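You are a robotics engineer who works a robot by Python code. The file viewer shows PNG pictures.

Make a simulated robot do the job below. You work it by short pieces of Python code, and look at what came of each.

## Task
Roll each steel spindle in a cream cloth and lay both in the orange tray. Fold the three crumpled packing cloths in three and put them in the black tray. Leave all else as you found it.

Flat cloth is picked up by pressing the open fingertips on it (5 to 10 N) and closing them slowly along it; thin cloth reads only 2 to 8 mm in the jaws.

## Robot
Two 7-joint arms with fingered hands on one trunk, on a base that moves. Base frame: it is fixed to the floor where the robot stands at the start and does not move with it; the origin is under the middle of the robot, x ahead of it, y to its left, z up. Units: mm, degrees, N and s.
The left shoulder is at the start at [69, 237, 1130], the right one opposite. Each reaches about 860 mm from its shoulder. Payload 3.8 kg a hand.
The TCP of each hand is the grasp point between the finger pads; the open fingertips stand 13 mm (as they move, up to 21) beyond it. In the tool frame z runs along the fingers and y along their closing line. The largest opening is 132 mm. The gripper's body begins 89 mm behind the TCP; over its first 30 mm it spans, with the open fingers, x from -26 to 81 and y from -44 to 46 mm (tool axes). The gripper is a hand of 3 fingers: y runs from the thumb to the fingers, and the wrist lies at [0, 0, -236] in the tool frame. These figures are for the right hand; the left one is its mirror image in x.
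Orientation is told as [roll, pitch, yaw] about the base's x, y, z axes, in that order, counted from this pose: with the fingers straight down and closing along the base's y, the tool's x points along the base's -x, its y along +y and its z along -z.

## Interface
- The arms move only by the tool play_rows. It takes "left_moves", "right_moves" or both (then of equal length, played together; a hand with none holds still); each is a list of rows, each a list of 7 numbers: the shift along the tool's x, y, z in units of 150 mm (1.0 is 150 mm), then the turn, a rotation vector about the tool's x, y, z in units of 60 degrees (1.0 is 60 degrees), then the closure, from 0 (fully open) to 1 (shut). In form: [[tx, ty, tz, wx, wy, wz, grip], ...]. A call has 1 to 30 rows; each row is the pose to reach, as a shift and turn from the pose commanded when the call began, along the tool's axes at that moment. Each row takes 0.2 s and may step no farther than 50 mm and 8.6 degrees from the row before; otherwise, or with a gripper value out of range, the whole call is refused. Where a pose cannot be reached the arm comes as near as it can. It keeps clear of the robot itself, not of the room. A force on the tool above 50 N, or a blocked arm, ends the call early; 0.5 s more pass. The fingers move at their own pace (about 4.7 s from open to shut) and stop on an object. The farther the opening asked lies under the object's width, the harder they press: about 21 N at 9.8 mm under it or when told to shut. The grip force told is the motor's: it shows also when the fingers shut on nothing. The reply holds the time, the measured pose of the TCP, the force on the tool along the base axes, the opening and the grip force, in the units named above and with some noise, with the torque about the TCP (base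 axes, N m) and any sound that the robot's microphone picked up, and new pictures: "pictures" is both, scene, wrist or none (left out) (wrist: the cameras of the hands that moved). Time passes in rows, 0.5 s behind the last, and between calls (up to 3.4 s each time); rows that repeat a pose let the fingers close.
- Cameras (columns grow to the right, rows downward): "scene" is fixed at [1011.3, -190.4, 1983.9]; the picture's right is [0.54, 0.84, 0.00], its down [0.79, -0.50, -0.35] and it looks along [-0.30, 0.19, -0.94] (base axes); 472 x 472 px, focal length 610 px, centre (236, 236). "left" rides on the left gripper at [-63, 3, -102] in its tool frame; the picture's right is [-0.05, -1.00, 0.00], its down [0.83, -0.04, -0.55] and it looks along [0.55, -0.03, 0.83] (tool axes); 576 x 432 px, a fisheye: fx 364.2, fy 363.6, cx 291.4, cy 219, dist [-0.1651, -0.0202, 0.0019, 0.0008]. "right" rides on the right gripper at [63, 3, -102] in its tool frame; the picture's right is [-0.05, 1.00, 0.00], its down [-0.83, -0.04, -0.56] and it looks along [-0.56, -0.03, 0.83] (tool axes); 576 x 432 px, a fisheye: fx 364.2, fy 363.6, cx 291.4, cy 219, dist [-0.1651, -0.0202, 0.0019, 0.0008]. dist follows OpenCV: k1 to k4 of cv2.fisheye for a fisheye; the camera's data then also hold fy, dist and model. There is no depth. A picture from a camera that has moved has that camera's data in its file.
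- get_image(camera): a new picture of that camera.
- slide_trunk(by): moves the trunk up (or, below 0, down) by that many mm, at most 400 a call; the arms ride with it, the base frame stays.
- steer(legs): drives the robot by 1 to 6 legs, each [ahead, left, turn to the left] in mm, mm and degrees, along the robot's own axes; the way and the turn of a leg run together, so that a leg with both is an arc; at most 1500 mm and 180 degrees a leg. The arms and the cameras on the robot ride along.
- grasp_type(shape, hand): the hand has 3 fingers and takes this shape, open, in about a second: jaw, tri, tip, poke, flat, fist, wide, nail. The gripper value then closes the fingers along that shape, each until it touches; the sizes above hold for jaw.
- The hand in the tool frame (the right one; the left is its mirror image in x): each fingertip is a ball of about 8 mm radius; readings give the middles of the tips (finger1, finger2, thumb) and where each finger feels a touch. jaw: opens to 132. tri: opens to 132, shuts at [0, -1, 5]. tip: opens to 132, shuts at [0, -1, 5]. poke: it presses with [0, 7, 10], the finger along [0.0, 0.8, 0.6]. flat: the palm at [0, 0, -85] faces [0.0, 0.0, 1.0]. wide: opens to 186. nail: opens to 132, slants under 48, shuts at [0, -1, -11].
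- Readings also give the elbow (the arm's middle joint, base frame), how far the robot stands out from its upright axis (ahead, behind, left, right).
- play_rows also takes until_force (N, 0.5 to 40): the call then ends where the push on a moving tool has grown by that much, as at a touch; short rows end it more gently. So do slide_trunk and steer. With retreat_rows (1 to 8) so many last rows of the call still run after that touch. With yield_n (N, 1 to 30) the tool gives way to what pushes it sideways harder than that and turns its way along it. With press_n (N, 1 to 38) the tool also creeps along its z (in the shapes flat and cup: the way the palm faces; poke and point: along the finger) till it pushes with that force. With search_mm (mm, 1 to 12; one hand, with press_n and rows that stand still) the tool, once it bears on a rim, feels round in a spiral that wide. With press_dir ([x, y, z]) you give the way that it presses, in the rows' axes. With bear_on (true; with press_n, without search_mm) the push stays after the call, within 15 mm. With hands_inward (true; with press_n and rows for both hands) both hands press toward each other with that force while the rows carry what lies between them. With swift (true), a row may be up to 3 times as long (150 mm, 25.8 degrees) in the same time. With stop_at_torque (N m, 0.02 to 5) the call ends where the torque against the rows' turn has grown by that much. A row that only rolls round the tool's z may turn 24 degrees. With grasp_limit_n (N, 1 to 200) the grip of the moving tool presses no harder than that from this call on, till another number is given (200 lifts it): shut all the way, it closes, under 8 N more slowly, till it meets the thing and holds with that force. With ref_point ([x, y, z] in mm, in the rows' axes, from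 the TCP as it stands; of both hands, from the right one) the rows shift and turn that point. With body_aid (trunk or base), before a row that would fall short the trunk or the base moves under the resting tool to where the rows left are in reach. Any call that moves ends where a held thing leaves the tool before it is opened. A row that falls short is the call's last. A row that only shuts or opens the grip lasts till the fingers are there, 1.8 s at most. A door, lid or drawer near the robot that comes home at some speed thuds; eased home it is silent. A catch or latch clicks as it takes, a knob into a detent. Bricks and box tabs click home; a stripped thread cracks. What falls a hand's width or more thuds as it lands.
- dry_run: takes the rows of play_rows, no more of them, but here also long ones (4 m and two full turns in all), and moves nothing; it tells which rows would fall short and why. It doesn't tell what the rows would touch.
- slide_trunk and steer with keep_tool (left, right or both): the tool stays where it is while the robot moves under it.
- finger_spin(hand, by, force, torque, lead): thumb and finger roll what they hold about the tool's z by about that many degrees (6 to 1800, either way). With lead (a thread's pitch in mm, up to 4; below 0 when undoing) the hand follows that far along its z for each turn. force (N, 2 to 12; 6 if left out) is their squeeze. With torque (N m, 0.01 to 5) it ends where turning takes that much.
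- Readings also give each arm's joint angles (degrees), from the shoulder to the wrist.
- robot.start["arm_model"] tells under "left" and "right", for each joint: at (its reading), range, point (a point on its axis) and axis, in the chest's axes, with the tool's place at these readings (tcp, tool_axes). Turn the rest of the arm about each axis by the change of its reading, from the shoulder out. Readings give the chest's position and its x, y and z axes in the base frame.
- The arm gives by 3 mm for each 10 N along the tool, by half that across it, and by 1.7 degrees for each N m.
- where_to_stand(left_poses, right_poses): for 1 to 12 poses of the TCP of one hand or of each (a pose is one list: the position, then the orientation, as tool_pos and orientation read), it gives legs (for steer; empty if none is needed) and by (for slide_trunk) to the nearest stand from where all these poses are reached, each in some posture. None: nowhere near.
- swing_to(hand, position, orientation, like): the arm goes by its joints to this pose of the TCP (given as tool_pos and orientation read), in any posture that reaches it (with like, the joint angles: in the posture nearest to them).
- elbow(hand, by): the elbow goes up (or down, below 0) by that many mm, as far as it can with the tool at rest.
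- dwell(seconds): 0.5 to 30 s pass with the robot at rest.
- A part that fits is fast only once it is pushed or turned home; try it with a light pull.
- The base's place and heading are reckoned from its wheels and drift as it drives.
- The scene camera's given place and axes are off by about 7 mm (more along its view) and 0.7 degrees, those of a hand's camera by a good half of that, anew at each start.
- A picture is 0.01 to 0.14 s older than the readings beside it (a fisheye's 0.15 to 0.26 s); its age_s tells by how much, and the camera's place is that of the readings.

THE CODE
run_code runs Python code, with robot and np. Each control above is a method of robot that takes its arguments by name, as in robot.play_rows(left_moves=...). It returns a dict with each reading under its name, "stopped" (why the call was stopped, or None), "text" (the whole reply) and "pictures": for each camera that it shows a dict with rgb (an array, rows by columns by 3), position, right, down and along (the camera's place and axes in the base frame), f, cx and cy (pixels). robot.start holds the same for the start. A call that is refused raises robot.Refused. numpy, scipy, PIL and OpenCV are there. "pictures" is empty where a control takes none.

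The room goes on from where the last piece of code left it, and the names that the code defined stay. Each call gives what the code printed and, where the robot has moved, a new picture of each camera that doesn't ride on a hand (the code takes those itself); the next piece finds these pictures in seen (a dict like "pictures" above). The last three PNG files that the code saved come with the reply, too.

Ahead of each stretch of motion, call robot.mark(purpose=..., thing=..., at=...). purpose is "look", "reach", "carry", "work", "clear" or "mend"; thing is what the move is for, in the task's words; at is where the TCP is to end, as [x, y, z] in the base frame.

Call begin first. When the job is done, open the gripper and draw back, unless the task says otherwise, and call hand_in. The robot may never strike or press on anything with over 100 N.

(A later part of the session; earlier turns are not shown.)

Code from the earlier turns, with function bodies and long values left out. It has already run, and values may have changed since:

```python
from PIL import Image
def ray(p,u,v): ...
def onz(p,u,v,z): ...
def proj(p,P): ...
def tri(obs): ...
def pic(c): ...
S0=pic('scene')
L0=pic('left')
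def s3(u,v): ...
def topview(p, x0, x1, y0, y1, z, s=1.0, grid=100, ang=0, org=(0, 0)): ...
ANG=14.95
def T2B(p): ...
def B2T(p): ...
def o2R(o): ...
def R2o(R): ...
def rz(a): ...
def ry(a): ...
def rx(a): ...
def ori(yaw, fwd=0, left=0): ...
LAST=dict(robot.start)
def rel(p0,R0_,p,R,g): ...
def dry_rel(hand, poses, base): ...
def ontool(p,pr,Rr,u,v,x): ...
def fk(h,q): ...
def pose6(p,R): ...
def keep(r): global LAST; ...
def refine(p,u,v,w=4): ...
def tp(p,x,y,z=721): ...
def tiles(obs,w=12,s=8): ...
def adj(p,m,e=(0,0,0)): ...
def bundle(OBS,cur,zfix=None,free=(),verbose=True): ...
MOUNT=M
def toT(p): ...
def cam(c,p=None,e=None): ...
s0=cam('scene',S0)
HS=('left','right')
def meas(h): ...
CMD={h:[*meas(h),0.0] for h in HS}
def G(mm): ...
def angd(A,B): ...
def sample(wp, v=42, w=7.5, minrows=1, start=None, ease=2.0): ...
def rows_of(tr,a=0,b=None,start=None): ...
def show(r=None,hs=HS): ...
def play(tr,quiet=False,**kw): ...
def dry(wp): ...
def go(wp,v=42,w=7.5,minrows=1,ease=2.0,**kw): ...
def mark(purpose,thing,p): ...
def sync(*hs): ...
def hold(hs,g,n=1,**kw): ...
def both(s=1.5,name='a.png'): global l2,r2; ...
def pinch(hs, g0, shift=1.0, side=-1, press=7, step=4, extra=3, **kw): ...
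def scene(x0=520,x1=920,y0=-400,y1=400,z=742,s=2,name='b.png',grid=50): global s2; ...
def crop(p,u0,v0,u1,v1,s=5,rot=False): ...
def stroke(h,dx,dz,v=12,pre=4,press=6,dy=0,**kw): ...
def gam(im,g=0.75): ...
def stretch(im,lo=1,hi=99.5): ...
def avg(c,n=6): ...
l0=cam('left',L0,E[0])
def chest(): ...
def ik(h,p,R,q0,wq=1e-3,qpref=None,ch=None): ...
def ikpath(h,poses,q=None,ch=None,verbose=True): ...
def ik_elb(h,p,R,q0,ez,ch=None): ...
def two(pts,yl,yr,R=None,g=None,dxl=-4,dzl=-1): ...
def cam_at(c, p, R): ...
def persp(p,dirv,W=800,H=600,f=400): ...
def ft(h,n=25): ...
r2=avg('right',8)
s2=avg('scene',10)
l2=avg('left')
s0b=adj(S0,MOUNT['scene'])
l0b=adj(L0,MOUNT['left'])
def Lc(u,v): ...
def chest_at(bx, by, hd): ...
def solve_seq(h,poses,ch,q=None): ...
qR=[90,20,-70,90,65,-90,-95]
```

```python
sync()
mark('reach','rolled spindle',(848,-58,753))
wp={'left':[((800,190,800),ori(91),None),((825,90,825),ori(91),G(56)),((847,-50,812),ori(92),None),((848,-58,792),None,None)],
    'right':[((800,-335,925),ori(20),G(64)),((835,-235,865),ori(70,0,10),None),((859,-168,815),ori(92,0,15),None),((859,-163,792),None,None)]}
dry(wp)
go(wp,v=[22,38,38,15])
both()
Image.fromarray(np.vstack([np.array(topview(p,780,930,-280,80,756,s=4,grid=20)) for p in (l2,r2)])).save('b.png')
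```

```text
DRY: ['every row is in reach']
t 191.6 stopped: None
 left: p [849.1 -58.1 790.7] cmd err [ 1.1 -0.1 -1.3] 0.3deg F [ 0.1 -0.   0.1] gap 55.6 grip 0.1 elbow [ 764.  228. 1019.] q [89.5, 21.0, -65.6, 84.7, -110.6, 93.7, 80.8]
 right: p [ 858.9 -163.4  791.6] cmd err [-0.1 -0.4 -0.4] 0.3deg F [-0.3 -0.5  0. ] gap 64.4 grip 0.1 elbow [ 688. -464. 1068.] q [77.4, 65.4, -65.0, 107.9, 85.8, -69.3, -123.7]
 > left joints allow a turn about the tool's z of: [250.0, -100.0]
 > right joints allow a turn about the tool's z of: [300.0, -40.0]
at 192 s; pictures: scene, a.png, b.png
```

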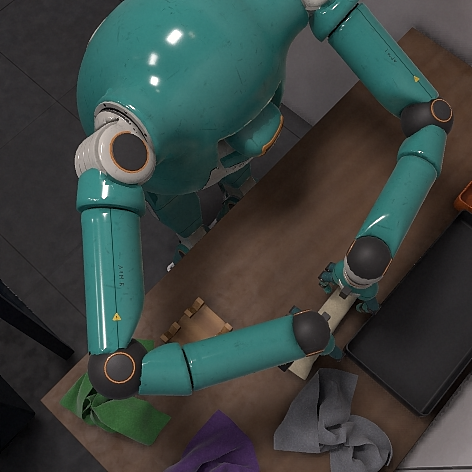

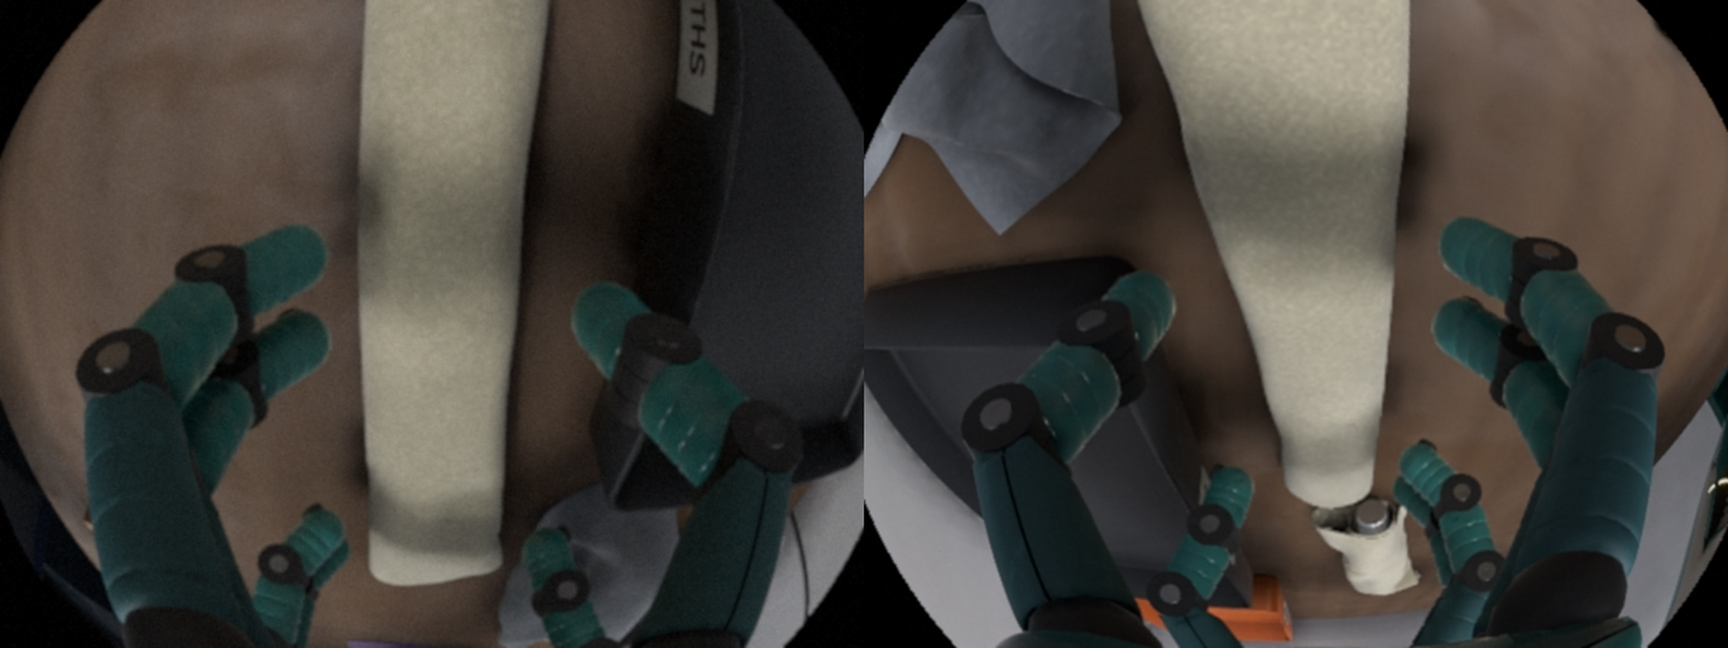

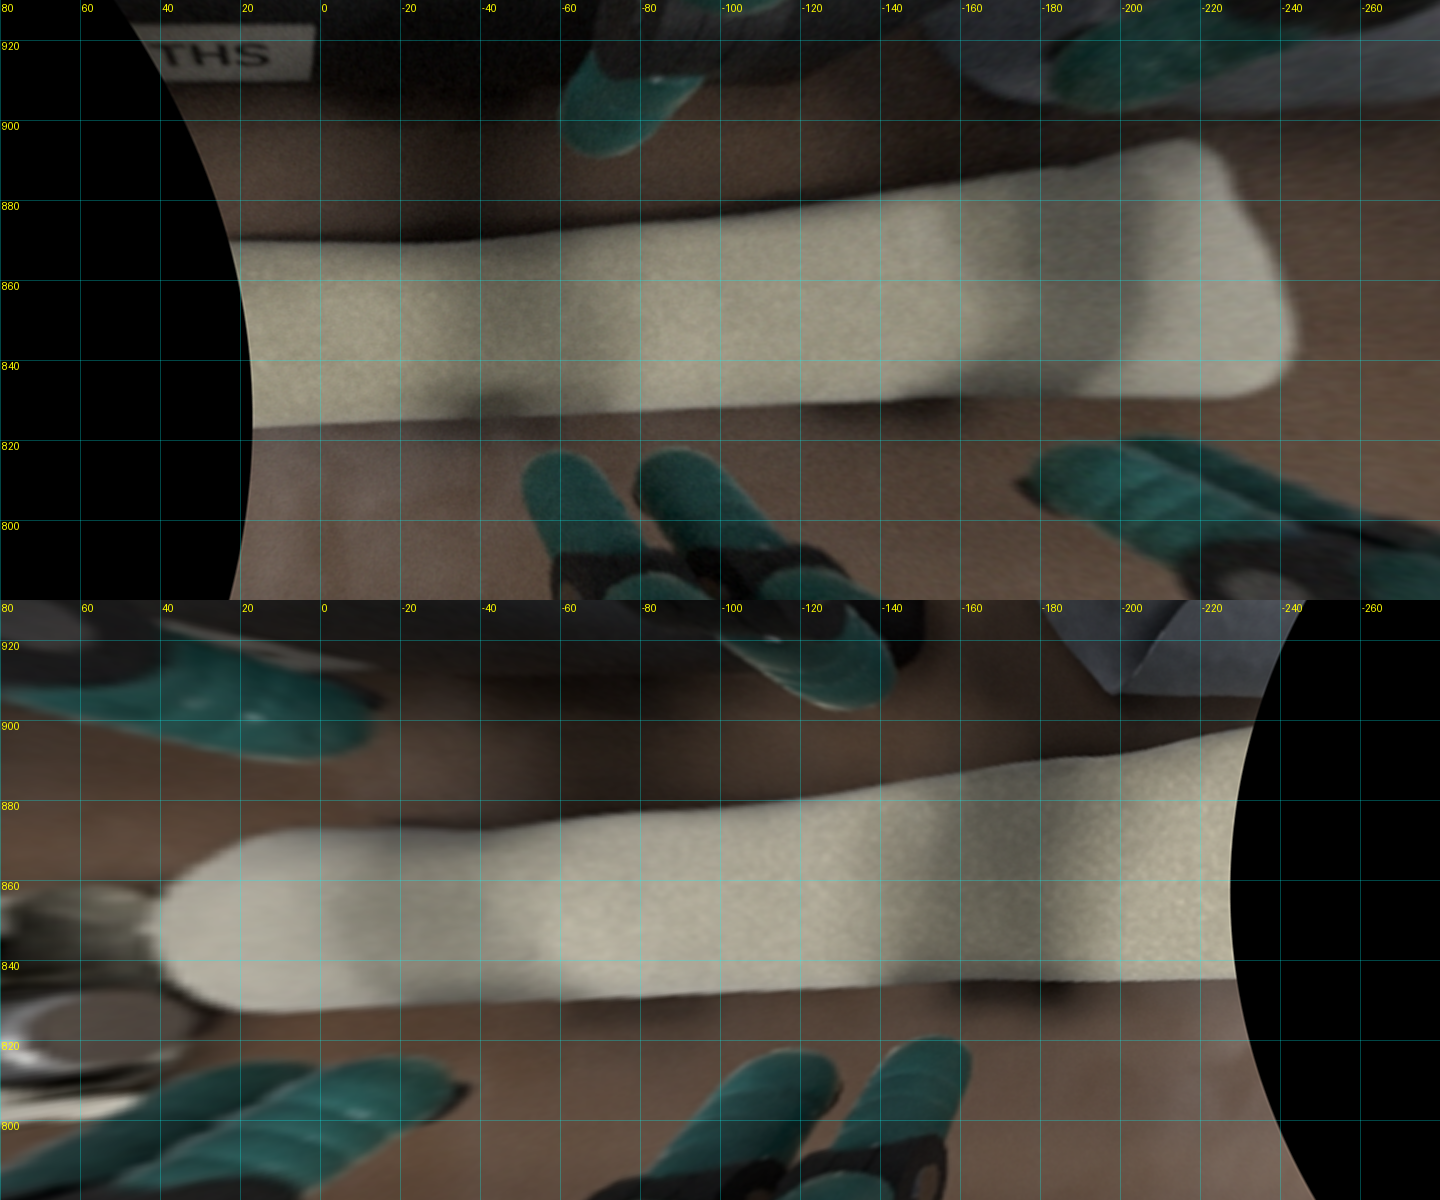

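```python
sync()
go({'left':[((847,-58,755),None,None)],'right':[((859,-155,760),None,None)]},v=14,quiet=True)
hold(HS,None,3,press_n=3)
sync()
def scoop(g0,dx,press=3):
    n=8;tr={}
    for h in HS:
        p,R,_=CMD[h];tr[h]=[(p+np.array([dx[h],0,0])*min(1,(i+1)/5),R,G(max(0,g0[h]-7*(i+1)))) for i in range(n)]
        tr[h]+=[(tr[h][-1][0],R,1.0)]*3
    play(tr,press_n=press);sync()
scoop({'left':56,'right':64},{'left':-2,'right':-6})
PL0=CMD['left'][0].copy();PR0=CMD['right'][0].copy()
mark('carry','rolled spindle',(1012,371,758))
go({'left':[(PL0+[0,0,30],None,None)],'right':[(PR0+[0,0,30],None,None)]},v=8,ease=3)
print(LAST['left_fingertips'],LAST['right_fingertips'])
both()
```

```text
t 193.6 stopped: None
 left: p [847.3 -58.  752.3] cmd err [ 0.3 -0.  -2.7] 0.1deg F [0.2 0.3 1.1] gap 55.6 grip 0.0 elbow [ 756.  227. 1001.] q [86.6, 19.8, -68.1, 82.3, -113.4, 90.0, 79.7]
 right: p [ 859.6 -154.3  758.9] cmd err [ 0.6  0.7 -1.1] 0.2deg F [-0.7 -1.1  2.2] gap 64.8 grip 0.0 elbow [ 692. -454. 1048.] q [75.4, 62.0, -66.7, 105.1, 82.3, -67.2, -123.6]
 > left_touch: [-, [12.8, 36.9, 15.1], -]
 > right_touch: [[15.1, 41.0, 14.3], -, -]
 > left joints allow a turn about the tool's z of: [250.0, -120.0]
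 > right joints allow a turn about the tool's z of: [300.0, -50.0]
t 196.3 stopped: None
 left: p [845.1 -57.6 750.8] cmd err [-0.2  0.5 -1.5] 0.2deg F [-3.9 -1.8  2.6] gap 30.8 grip 21.4 elbow [755. 228. 999.] q [86.3, 20.0, -68.2, 82.8, -113.5, 89.8, 79.9]
 right: p [ 853.1 -153.7  762.2] cmd err [-0.5  0.6  3.3] 0.4deg F [-9.7 -0.7  4.9] gap 30.8 grip 21.7 elbow [ 689. -457. 1050.] q [75.1, 62.8, -66.4, 107.0, 82.0, -67.0, -122.7]
 > left_touch: [[-9.9, 18.3, 12.2], [13.5, 19.3, 12.0], [2.3, -23.1, 11.7]]
 > right_touch: [-, -, [0.5, -14.4, 3.6]]
 > left joints allow a turn about the tool's z of: [250.0, -120.0]
 > right joints allow a turn about the tool's z of: [300.0, -50.0]
t 198.0 stopped: None
 left: p [845.2 -57.8 779.5] cmd err [ 0.1 -0.2 -1.3] 0.3deg F [ 0.2 -1.1 -6.8] gap 22.8 grip 21.2 elbow [ 762.  228. 1013.] q [88.6, 20.9, -66.5, 85.1, -111.4, 92.8, 81.3]
 right: p [ 853.5 -154.6  790.3] cmd err [ 0.4 -0.9 -1.9] 0.3deg F [-0.9 -0.1  0.5] gap 11.2 grip 21.3 elbow [ 691. -461. 1064.] q [77.1, 64.4, -64.7, 109.0, 84.5, -69.7, -121.7]
 > left_touch: [-, -, [0.9, -10.1, -0.6]]
 > left joints allow a turn about the tool's z of: [250.0, -110.0]
 > right joints allow a turn about the tool's z of: [290.0, -50.0]
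[[-12.1, 15.8, 3.7], [11.9, 19.6, 4.8], [0.3, -17.8, 3.1]] [[12.2, 7.1, 1.1], [-12.6, 6.7, 1.6], [0.3, -5.8, 0.1]]
at 198 s; pictures: scene, a.png
```

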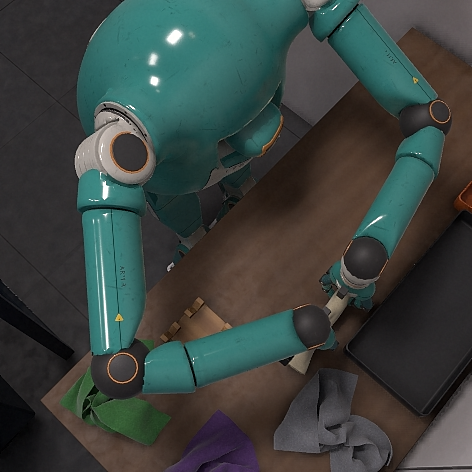

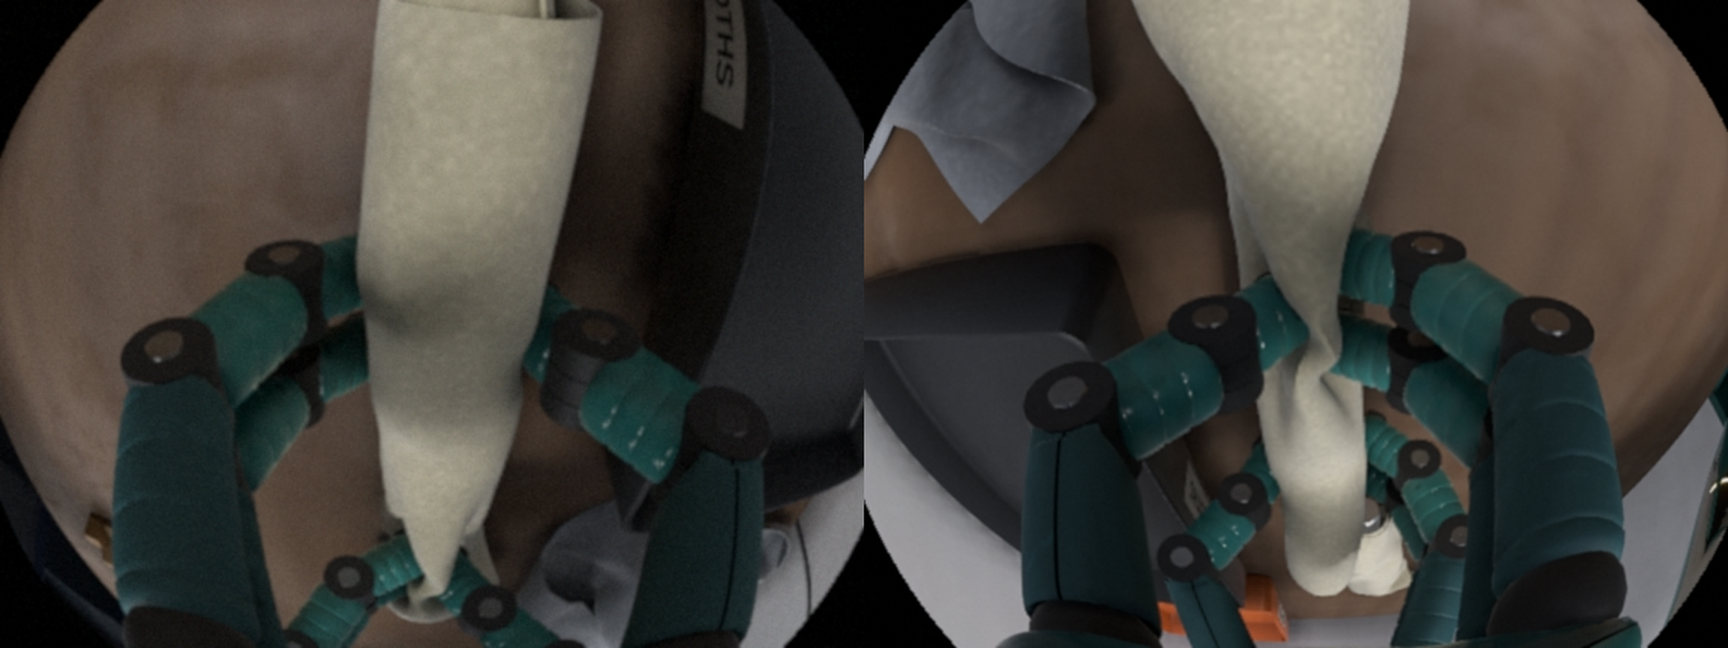

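```python
sync()
mark('mend','rolled spindle',(853,-158,755))
go({'left':[((845,-58,752),None,None)],'right':[((853,-155,764),None,None)]},v=10,ease=2)
go({'right':[((856,-158,763),ori(92,0,5),G(62))]},v=1,minrows=9,ease=0,quiet=True)
go({'right':[((856,-158,757),None,None)]},v=3,ease=0,quiet=True)
both()
Image.fromarray(np.vstack([np.array(topview(p,780,930,-280,80,756,s=4,grid=20)) for p in (l2,r2)])).save('b.png')
show()
```

```text
t 199.4 stopped: None
 left: p [843.7 -54.9 751.2] cmd err [-1.3  3.1 -0.8] 0.2deg F [ 0.2  5.7 -5.3] gap 22.0 grip 20.7 elbow [ 755.  228. 1000.] q [86.3, 20.1, -68.4, 82.9, -113.5, 89.9, 80.1]
 right: p [ 853.7 -151.5  780.9] cmd err [ 0.7  3.5 16.9] 0.6deg F [-5.9 -0.2 36.3] gap 8.8 grip 5.2 elbow [ 690. -459. 1057.] q [76.0, 63.5, -65.0, 108.0, 83.4, -68.6, -122.1]
 > left_touch: [[-9.3, 15.0, 9.9], [13.6, 13.5, 4.4], -]
 > right_touch: [[15.9, 6.2, 11.4], -, [5.3, -6.7, 10.5]]
 > left joints allow a turn about the tool's z of: [250.0, -110.0]
 > right joints allow a turn about the tool's z of: [300.0, -50.0]
t 203.1 stopped: None
 left: p [844.7 -58.5 752.3] cmd err [-0.3 -0.5  0.3] 0.1deg F [ 0.2 -0.3 -4.7] gap 20.6 grip 21.1 elbow [ 756.  226. 1001.] q [86.6, 20.0, -68.2, 83.0, -113.4, 90.1, 80.3]
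 right: p [ 855.7 -158.1  757.2] cmd err [-0.3 -0.1  0.2] 0.3deg F [-0.5 -0.3  0.1] gap 62.3 grip 0.0 elbow [ 709. -434. 1050.] q [79.0, 58.3, -69.5, 105.9, 76.6, -75.8, -116.5]
 > left_touch: [-, [11.7, 11.6, -0.5], [1.2, -10.6, -3.0]]
 > right joints allow a turn about the tool's z of: [310.0, -50.0]
at 203 s; pictures: scene, a.png, b.png
```

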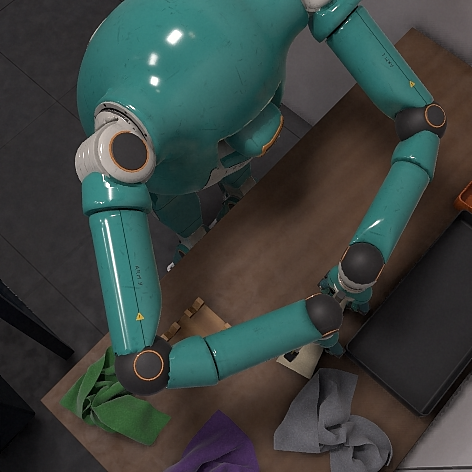

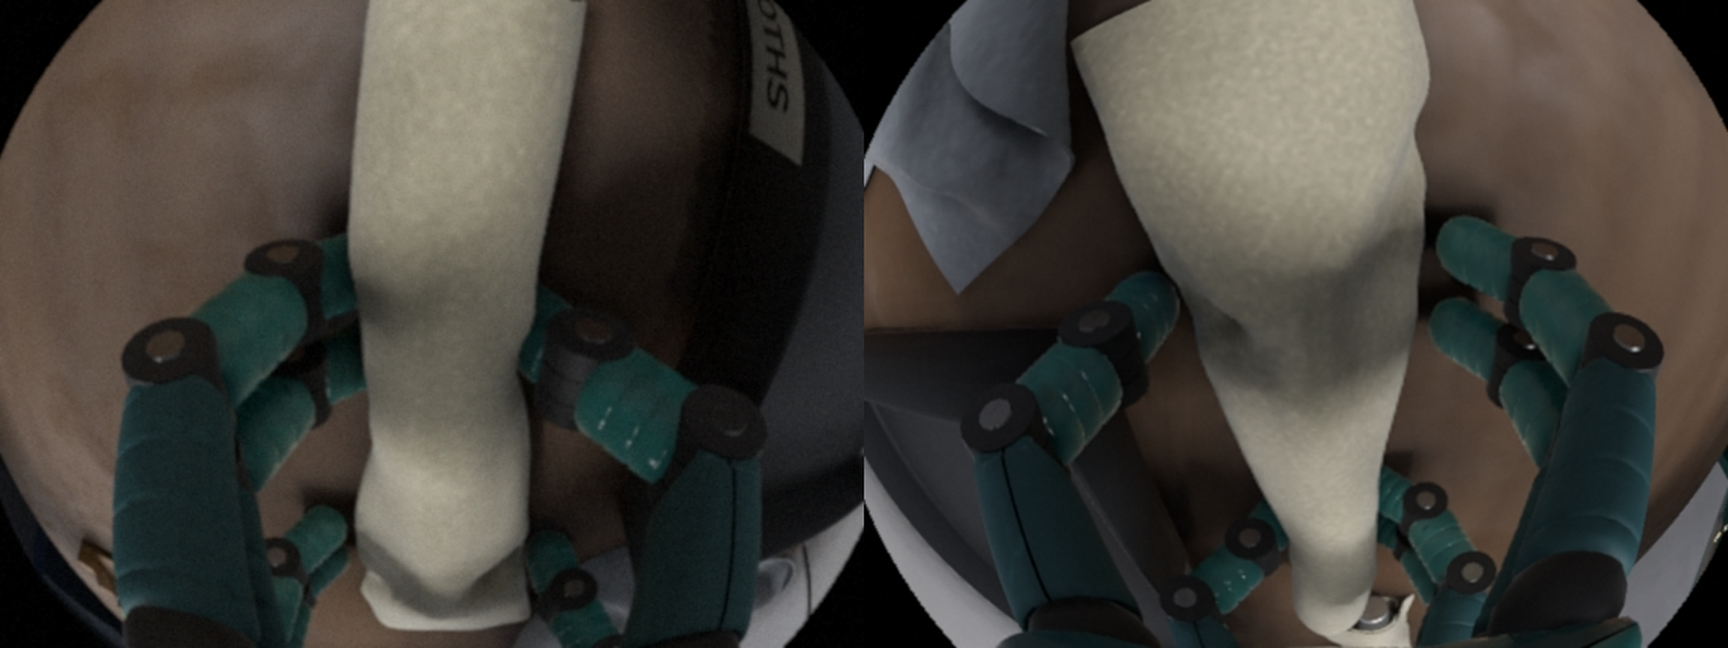

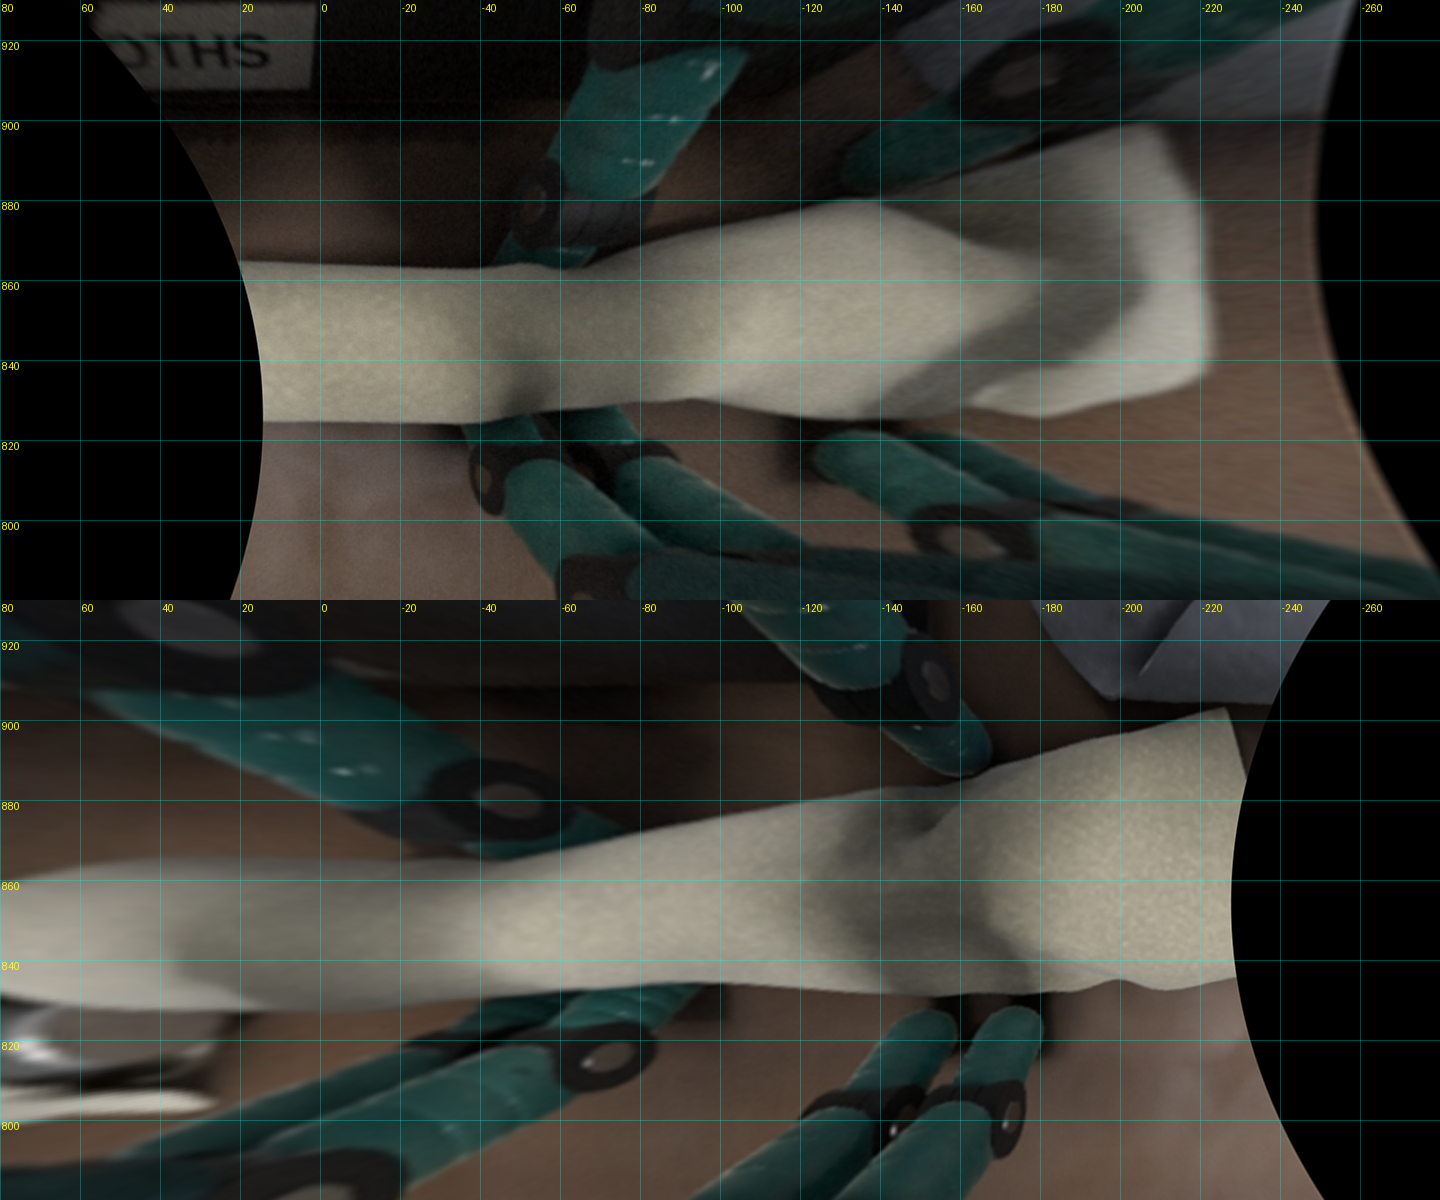

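```python
sync('right')
hold('right',None,3,press_n=2.5)
sync('right');p,R,_=CMD['right']
play({'right':[(p+np.array([-3,0,0])*min(1,(i+1)/5),R,G(max(0,62-7*(i+1)))) for i in range(9)]+[(p+[-3,0,0],R,1.0)]*3})
print(LAST['left_fingertips'],LAST['right_fingertips']);show()
```

```text
t 203.9 stopped: None
 right: p [ 855.6 -158.   756.7] cmd err [-0.1  0.1 -0.5] 0.1deg F [-0.9  0.1  2.5] gap 62.3 grip 0.1 elbow [ 709. -434. 1049.] q [79.0, 58.2, -69.5, 105.7, 76.7, -75.8, -116.6]
 > left_touch: [-, [12.2, 12.7, -0.3], [0.7, -10.4, -3.3]]
 > right_touch: [[16.1, 39.2, 13.9], -, -]
 > right joints allow a turn about the tool's z of: [310.0, -50.0]
t 208.5 stopped: None
 right: p [ 852.2 -157.7  755.5] cmd err [-0.4  0.3 -1.2] 0.1deg F [-1.  -0.3  0.4] gap 26.9 grip 20.6 elbow [ 709. -435. 1049.] q [78.7, 58.3, -69.6, 106.4, 76.3, -75.8, -116.1]
 > left_touch: [-, [12.2, 12.4, 0.3], -]
 > right_touch: [[16.0, 17.2, 12.3], [-11.5, 13.0, 1.2], -]
 > right joints allow a turn about the tool's z of: [310.0, -50.0]
[[-12.7, 16.5, 5.3], [11.8, 17.6, 4.6], [0.2, -15.8, 2.6]] [[11.5, 18.7, 4.2], [-11.8, 18.1, 3.1], [-0.6, -20.4, 2.6]]
t 208.5 stopped: None
 left: p [844.5 -58.5 752.5] cmd err [-0.5 -0.5  0.5] 0.1deg F [-0.7 -0.6 -4.2] gap 20.6 grip 21.0 elbow [ 756.  226. 1001.] q [86.6, 20.0, -68.3, 83.0, -113.3, 90.0, 80.2]
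 right: p [ 852.2 -157.7  755.5] cmd err [-0.4  0.3 -1.2] 0.1deg F [-1.  -0.3  0.4] gap 26.9 grip 20.6 elbow [ 709. -435. 1049.] q [78.7, 58.3, -69.6, 106.4, 76.3, -75.8, -116.1]
 > left_touch: [-, [12.2, 12.4, 0.3], -]
 > right_touch: [[16.0, 17.2, 12.3], [-11.5, 13.0, 1.2], -]
 > right joints allow a turn about the tool's z of: [310.0, -50.0]
at 209 s; pictures: scene
```

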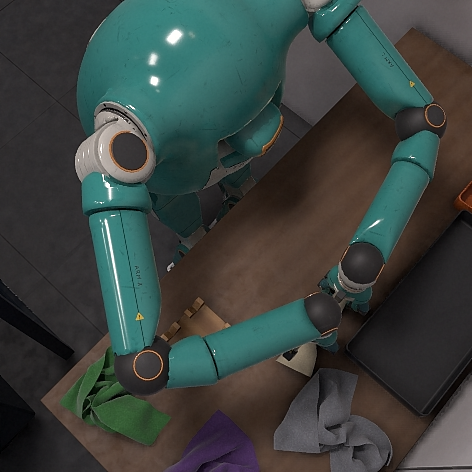

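```python
sync()
mark('carry','rolled spindle',(1012,371,758))
go({'left':[(CMD['left'][0]+[0,0,26],None,None)],'right':[(CMD['right'][0]+[0,0,28],None,None)]},v=8,ease=3)
print(LAST['left_fingertips'],LAST['right_fingertips'])
both()
```

```text
t 209.9 stopped: None
 left: p [844.4 -58.3 778.6] cmd err [-0.   0.2  0.1] 0.0deg F [ 0.3 -1.  -4.4] gap 20.6 grip 21.0 elbow [ 761.  229. 1013.] q [88.5, 20.9, -66.7, 85.2, -111.4, 92.6, 81.4]
 right: p [ 852.7 -157.8  782.8] cmd err [ 0.5 -0.1 -0.7] 0.1deg F [-0.2  0.3 -4.2] gap 26.6 grip 21.2 elbow [ 709. -439. 1062.] q [80.7, 60.0, -67.9, 108.6, 78.8, -78.1, -115.4]
 > left_touch: [-, [12.3, 12.4, -0.9], -]
 > right_touch: [[10.5, 13.0, 0.9], [-12.6, 13.0, 2.2], [0.0, -13.7, -1.0]]
 > left joints allow a turn about the tool's z of: [250.0, -110.0]
 > right joints allow a turn about the tool's z of: [300.0, -50.0]
[[-12.7, 16.5, 5.3], [11.8, 17.6, 4.6], [0.2, -15.8, 2.6]] [[12.1, 17.6, 4.1], [-11.8, 18.1, 3.1], [-0.6, -20.4, 2.6]]
at 210 s; pictures: scene, a.png
```

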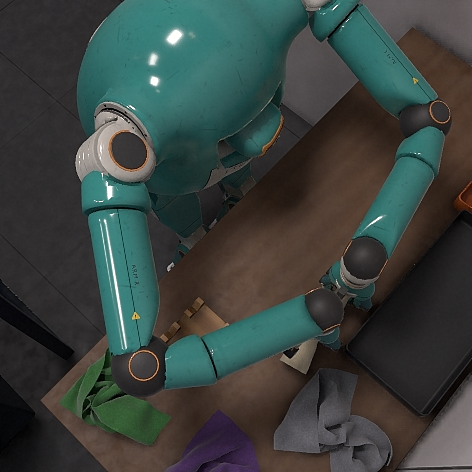

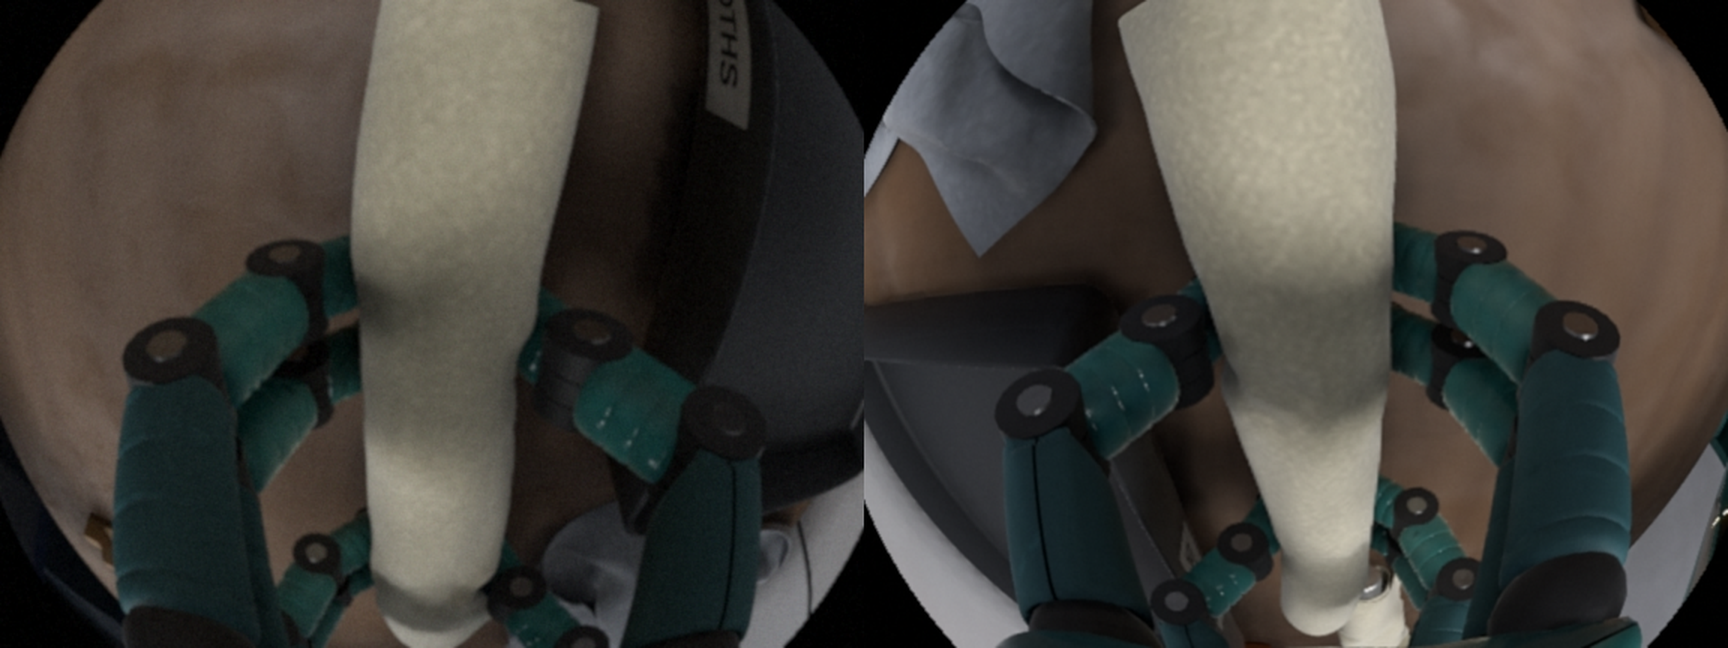

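```python
go({'left':[(CMD['left'][0]+[0,0,52],None,None)],'right':[(CMD['right'][0]+[0,0,52],None,None)]},v=16,ease=3)
def base():
    return np.r_[B2T([*LAST['robot x, y, heading'][:2],0])[:2],LAST['robot x, y, heading'][2]-ANG]
def drive(x,y,hd,**kw):
    b=base();th=hd-b[2];d=rz(-b[2]-th/2)@np.array([x-b[0],y-b[1],0]);d/=np.sinc(th/360)
    r=keep(robot.steer(legs=[[float(d[0]),float(d[1]),float(th)]],**kw));sync();show(r);print('base',base().round(1),LAST['stands out']);return r
if min(-LAST['left_contact_force'][2],-LAST['right_contact_force'][2])>2.5:
    drive(485,55,30)
print(LAST['left_fingertips'],LAST['right_fingertips'])
both()
Image.fromarray(np.vstack([np.array(topview(p,780,1180,-200,650,778,s=1.6,grid=50)) for p in (l2,r2)])).save('b.png')
```

```text
t 214.6 stopped: None
 left: p [844.6 -57.5 830.5] cmd err [0.2 1.  0. ] 0.1deg F [ 0.3 -1.  -4.1] gap 20.3 grip 20.5 elbow [ 769.  230. 1039.] q [92.4, 22.4, -63.4, 88.1, -107.3, 97.3, 83.2]
 right: p [ 852.5 -157.2  835.7] cmd err [0.3 0.4 0.2] 0.2deg F [-0.2  0.7 -3.9] gap 26.2 grip 21.1 elbow [ 711. -442. 1087.] q [84.8, 62.3, -64.6, 111.2, 84.1, -82.8, -114.5]
 > left_touch: [-, [12.0, 12.4, -0.8], -]
 > right_touch: [[10.9, 12.2, 0.2], [-12.1, 13.0, 0.4], -]
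 > left joints allow a turn about the tool's z of: [250.0, -100.0]
 > right joints allow a turn about the tool's z of: [290.0, -50.0]
t 221.5 stopped: None
 left: p [905.8 233.7 830.6] cmd err [0. 0. 0.] 0.0deg F [ 0.2 -0.1 -3.9] gap 20.3 grip 21.2 elbow [ 698.  447. 1038.] q [92.5, 22.3, -63.4, 88.0, -107.3, 97.3, 83.1]
 right: p [962.1 151.2 835.7] cmd err [0. 0. 0.] 0.0deg F [-0.3 -0.5 -3.9] gap 25.5 grip 21.1 elbow [ 982. -166. 1087.] q [84.7, 62.3, -64.6, 111.1, 84.2, -82.8, -114.5]
 > left_touch: [-, [12.2, 11.1, -0.5], -]
 > right_touch: [[10.9, 12.5, 0.1], [-12.2, 12.8, 0.6], -]
base [481.   57.3  30. ] [520.0, 280.0, 310.0, 500.0]
[[-12.6, 15.6, 5.3], [11.1, 16.2, 4.4], [-0.6, -15.5, 2.4]] [[12.1, 17.6, 4.1], [-11.8, 18.1, 3.1], [-0.6, -20.4, 2.6]]
at 222 s; pictures: scene, a.png, b.png
```

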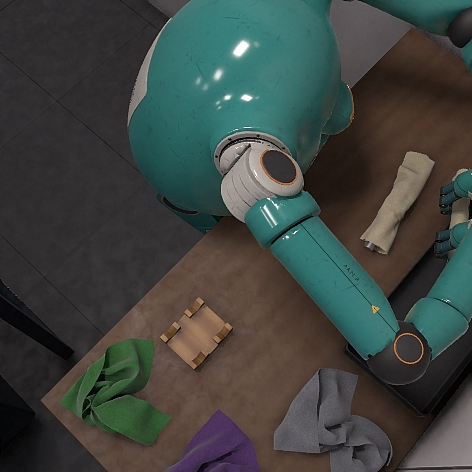

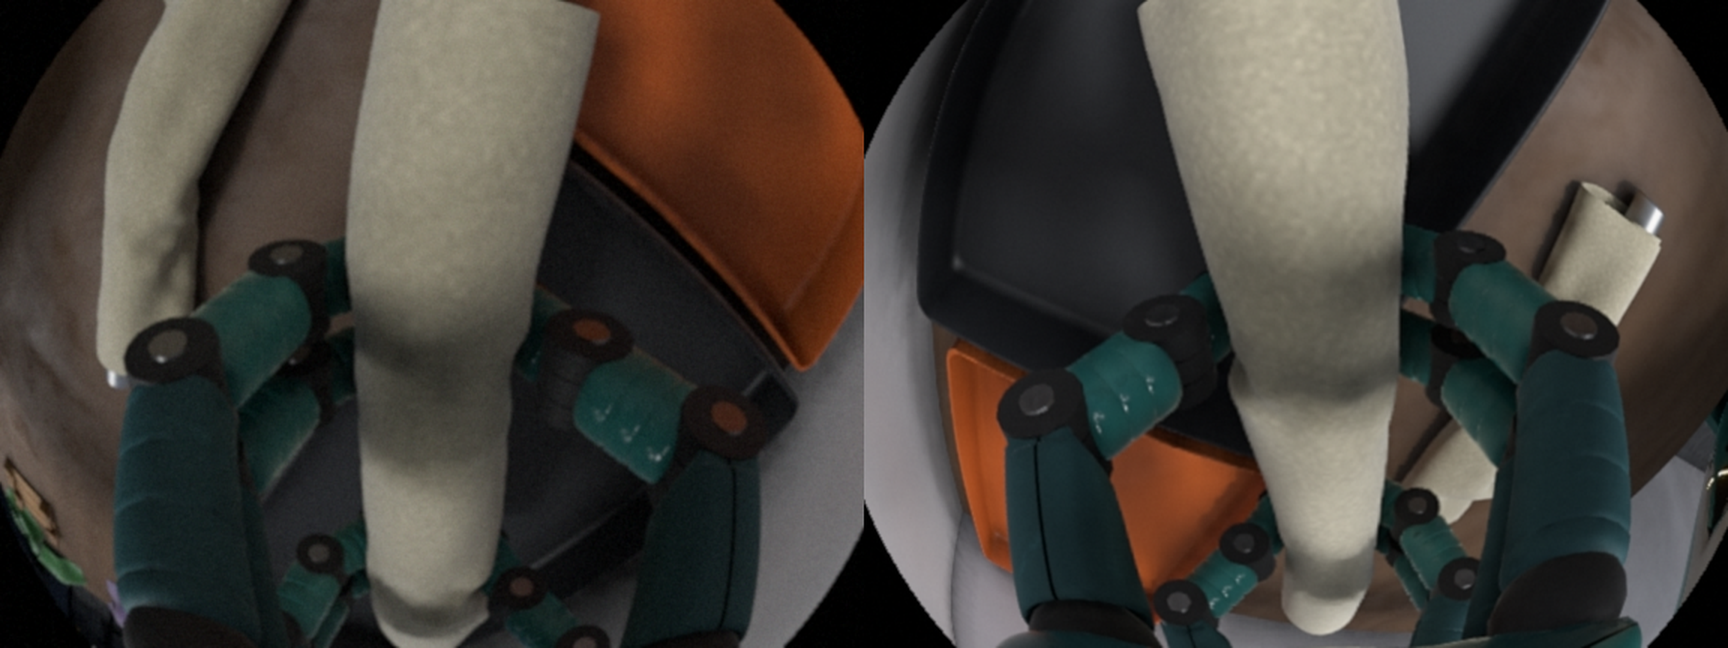

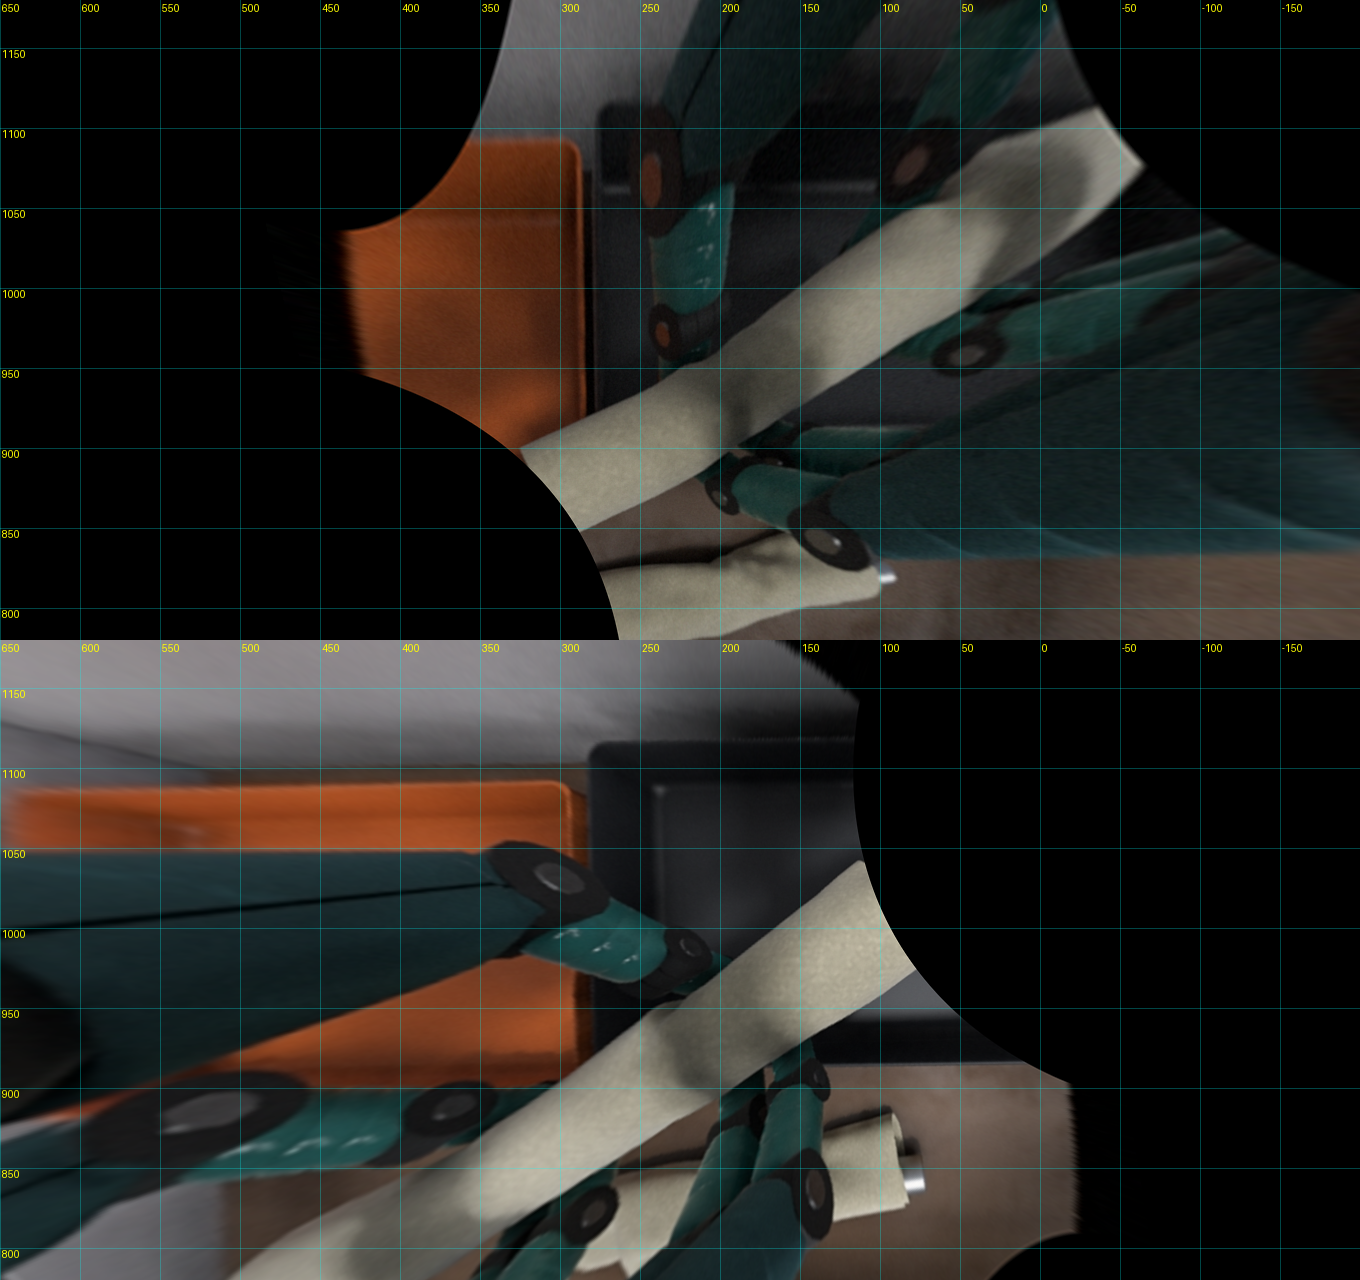

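```python
import inspect
print({h:(np.round(CMD[h][0],1),CMD[h][2]) for h in CMD} if isinstance(CMD['left'],(list,tuple)) else CMD)
both()
```

```text
{'left': (array([905.8, 233.7, 830.6]), np.float64(1.0)), 'right': (array([962.1, 151.2, 835.7]), np.float64(1.0))}
at 222 s; pictures: a.png
```

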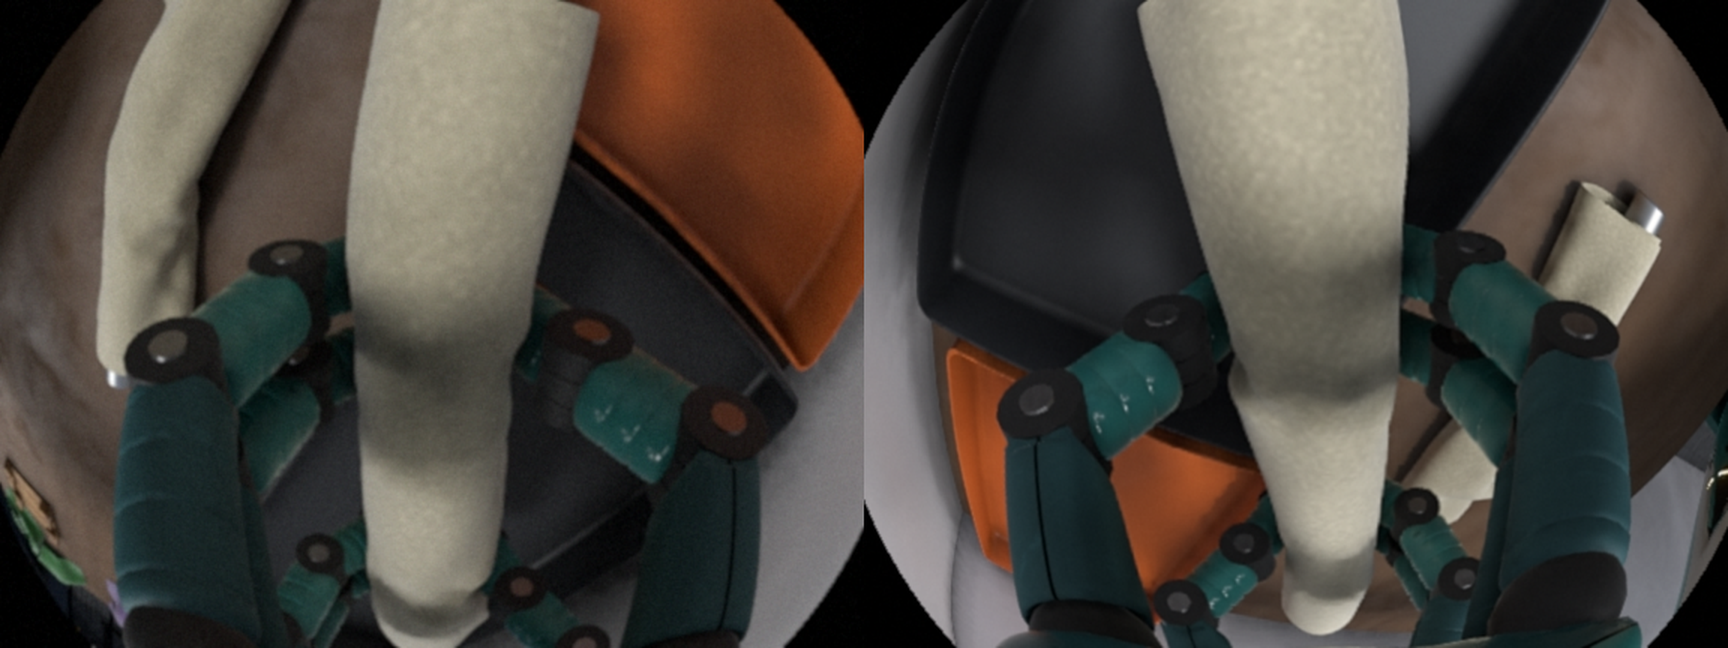

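```python
s2=cam('scene');Image.fromarray(s2['rgb']).resize((1180,1180),Image.LANCZOS).save('b.png')
show(LAST,['left','right'])
```

```text
t 221.5 stopped: None
 left: p [905.8 233.7 830.6] cmd err [0. 0. 0.] 0.0deg F [ 0.2 -0.1 -3.9] gap 20.3 grip 21.2 elbow [ 698.  447. 1038.] q [92.5, 22.3, -63.4, 88.0, -107.3, 97.3, 83.1]
 right: p [962.1 151.2 835.7] cmd err [0. 0. 0.] 0.0deg F [-0.3 -0.5 -3.9] gap 25.5 grip 21.1 elbow [ 982. -166. 1087.] q [84.7, 62.3, -64.6, 111.1, 84.2, -82.8, -114.5]
 > left_touch: [-, [12.2, 11.1, -0.5], -]
 > right_touch: [[10.9, 12.5, 0.1], [-12.2, 12.8, 0.6], -]
at 222 s; pictures: b.png
```

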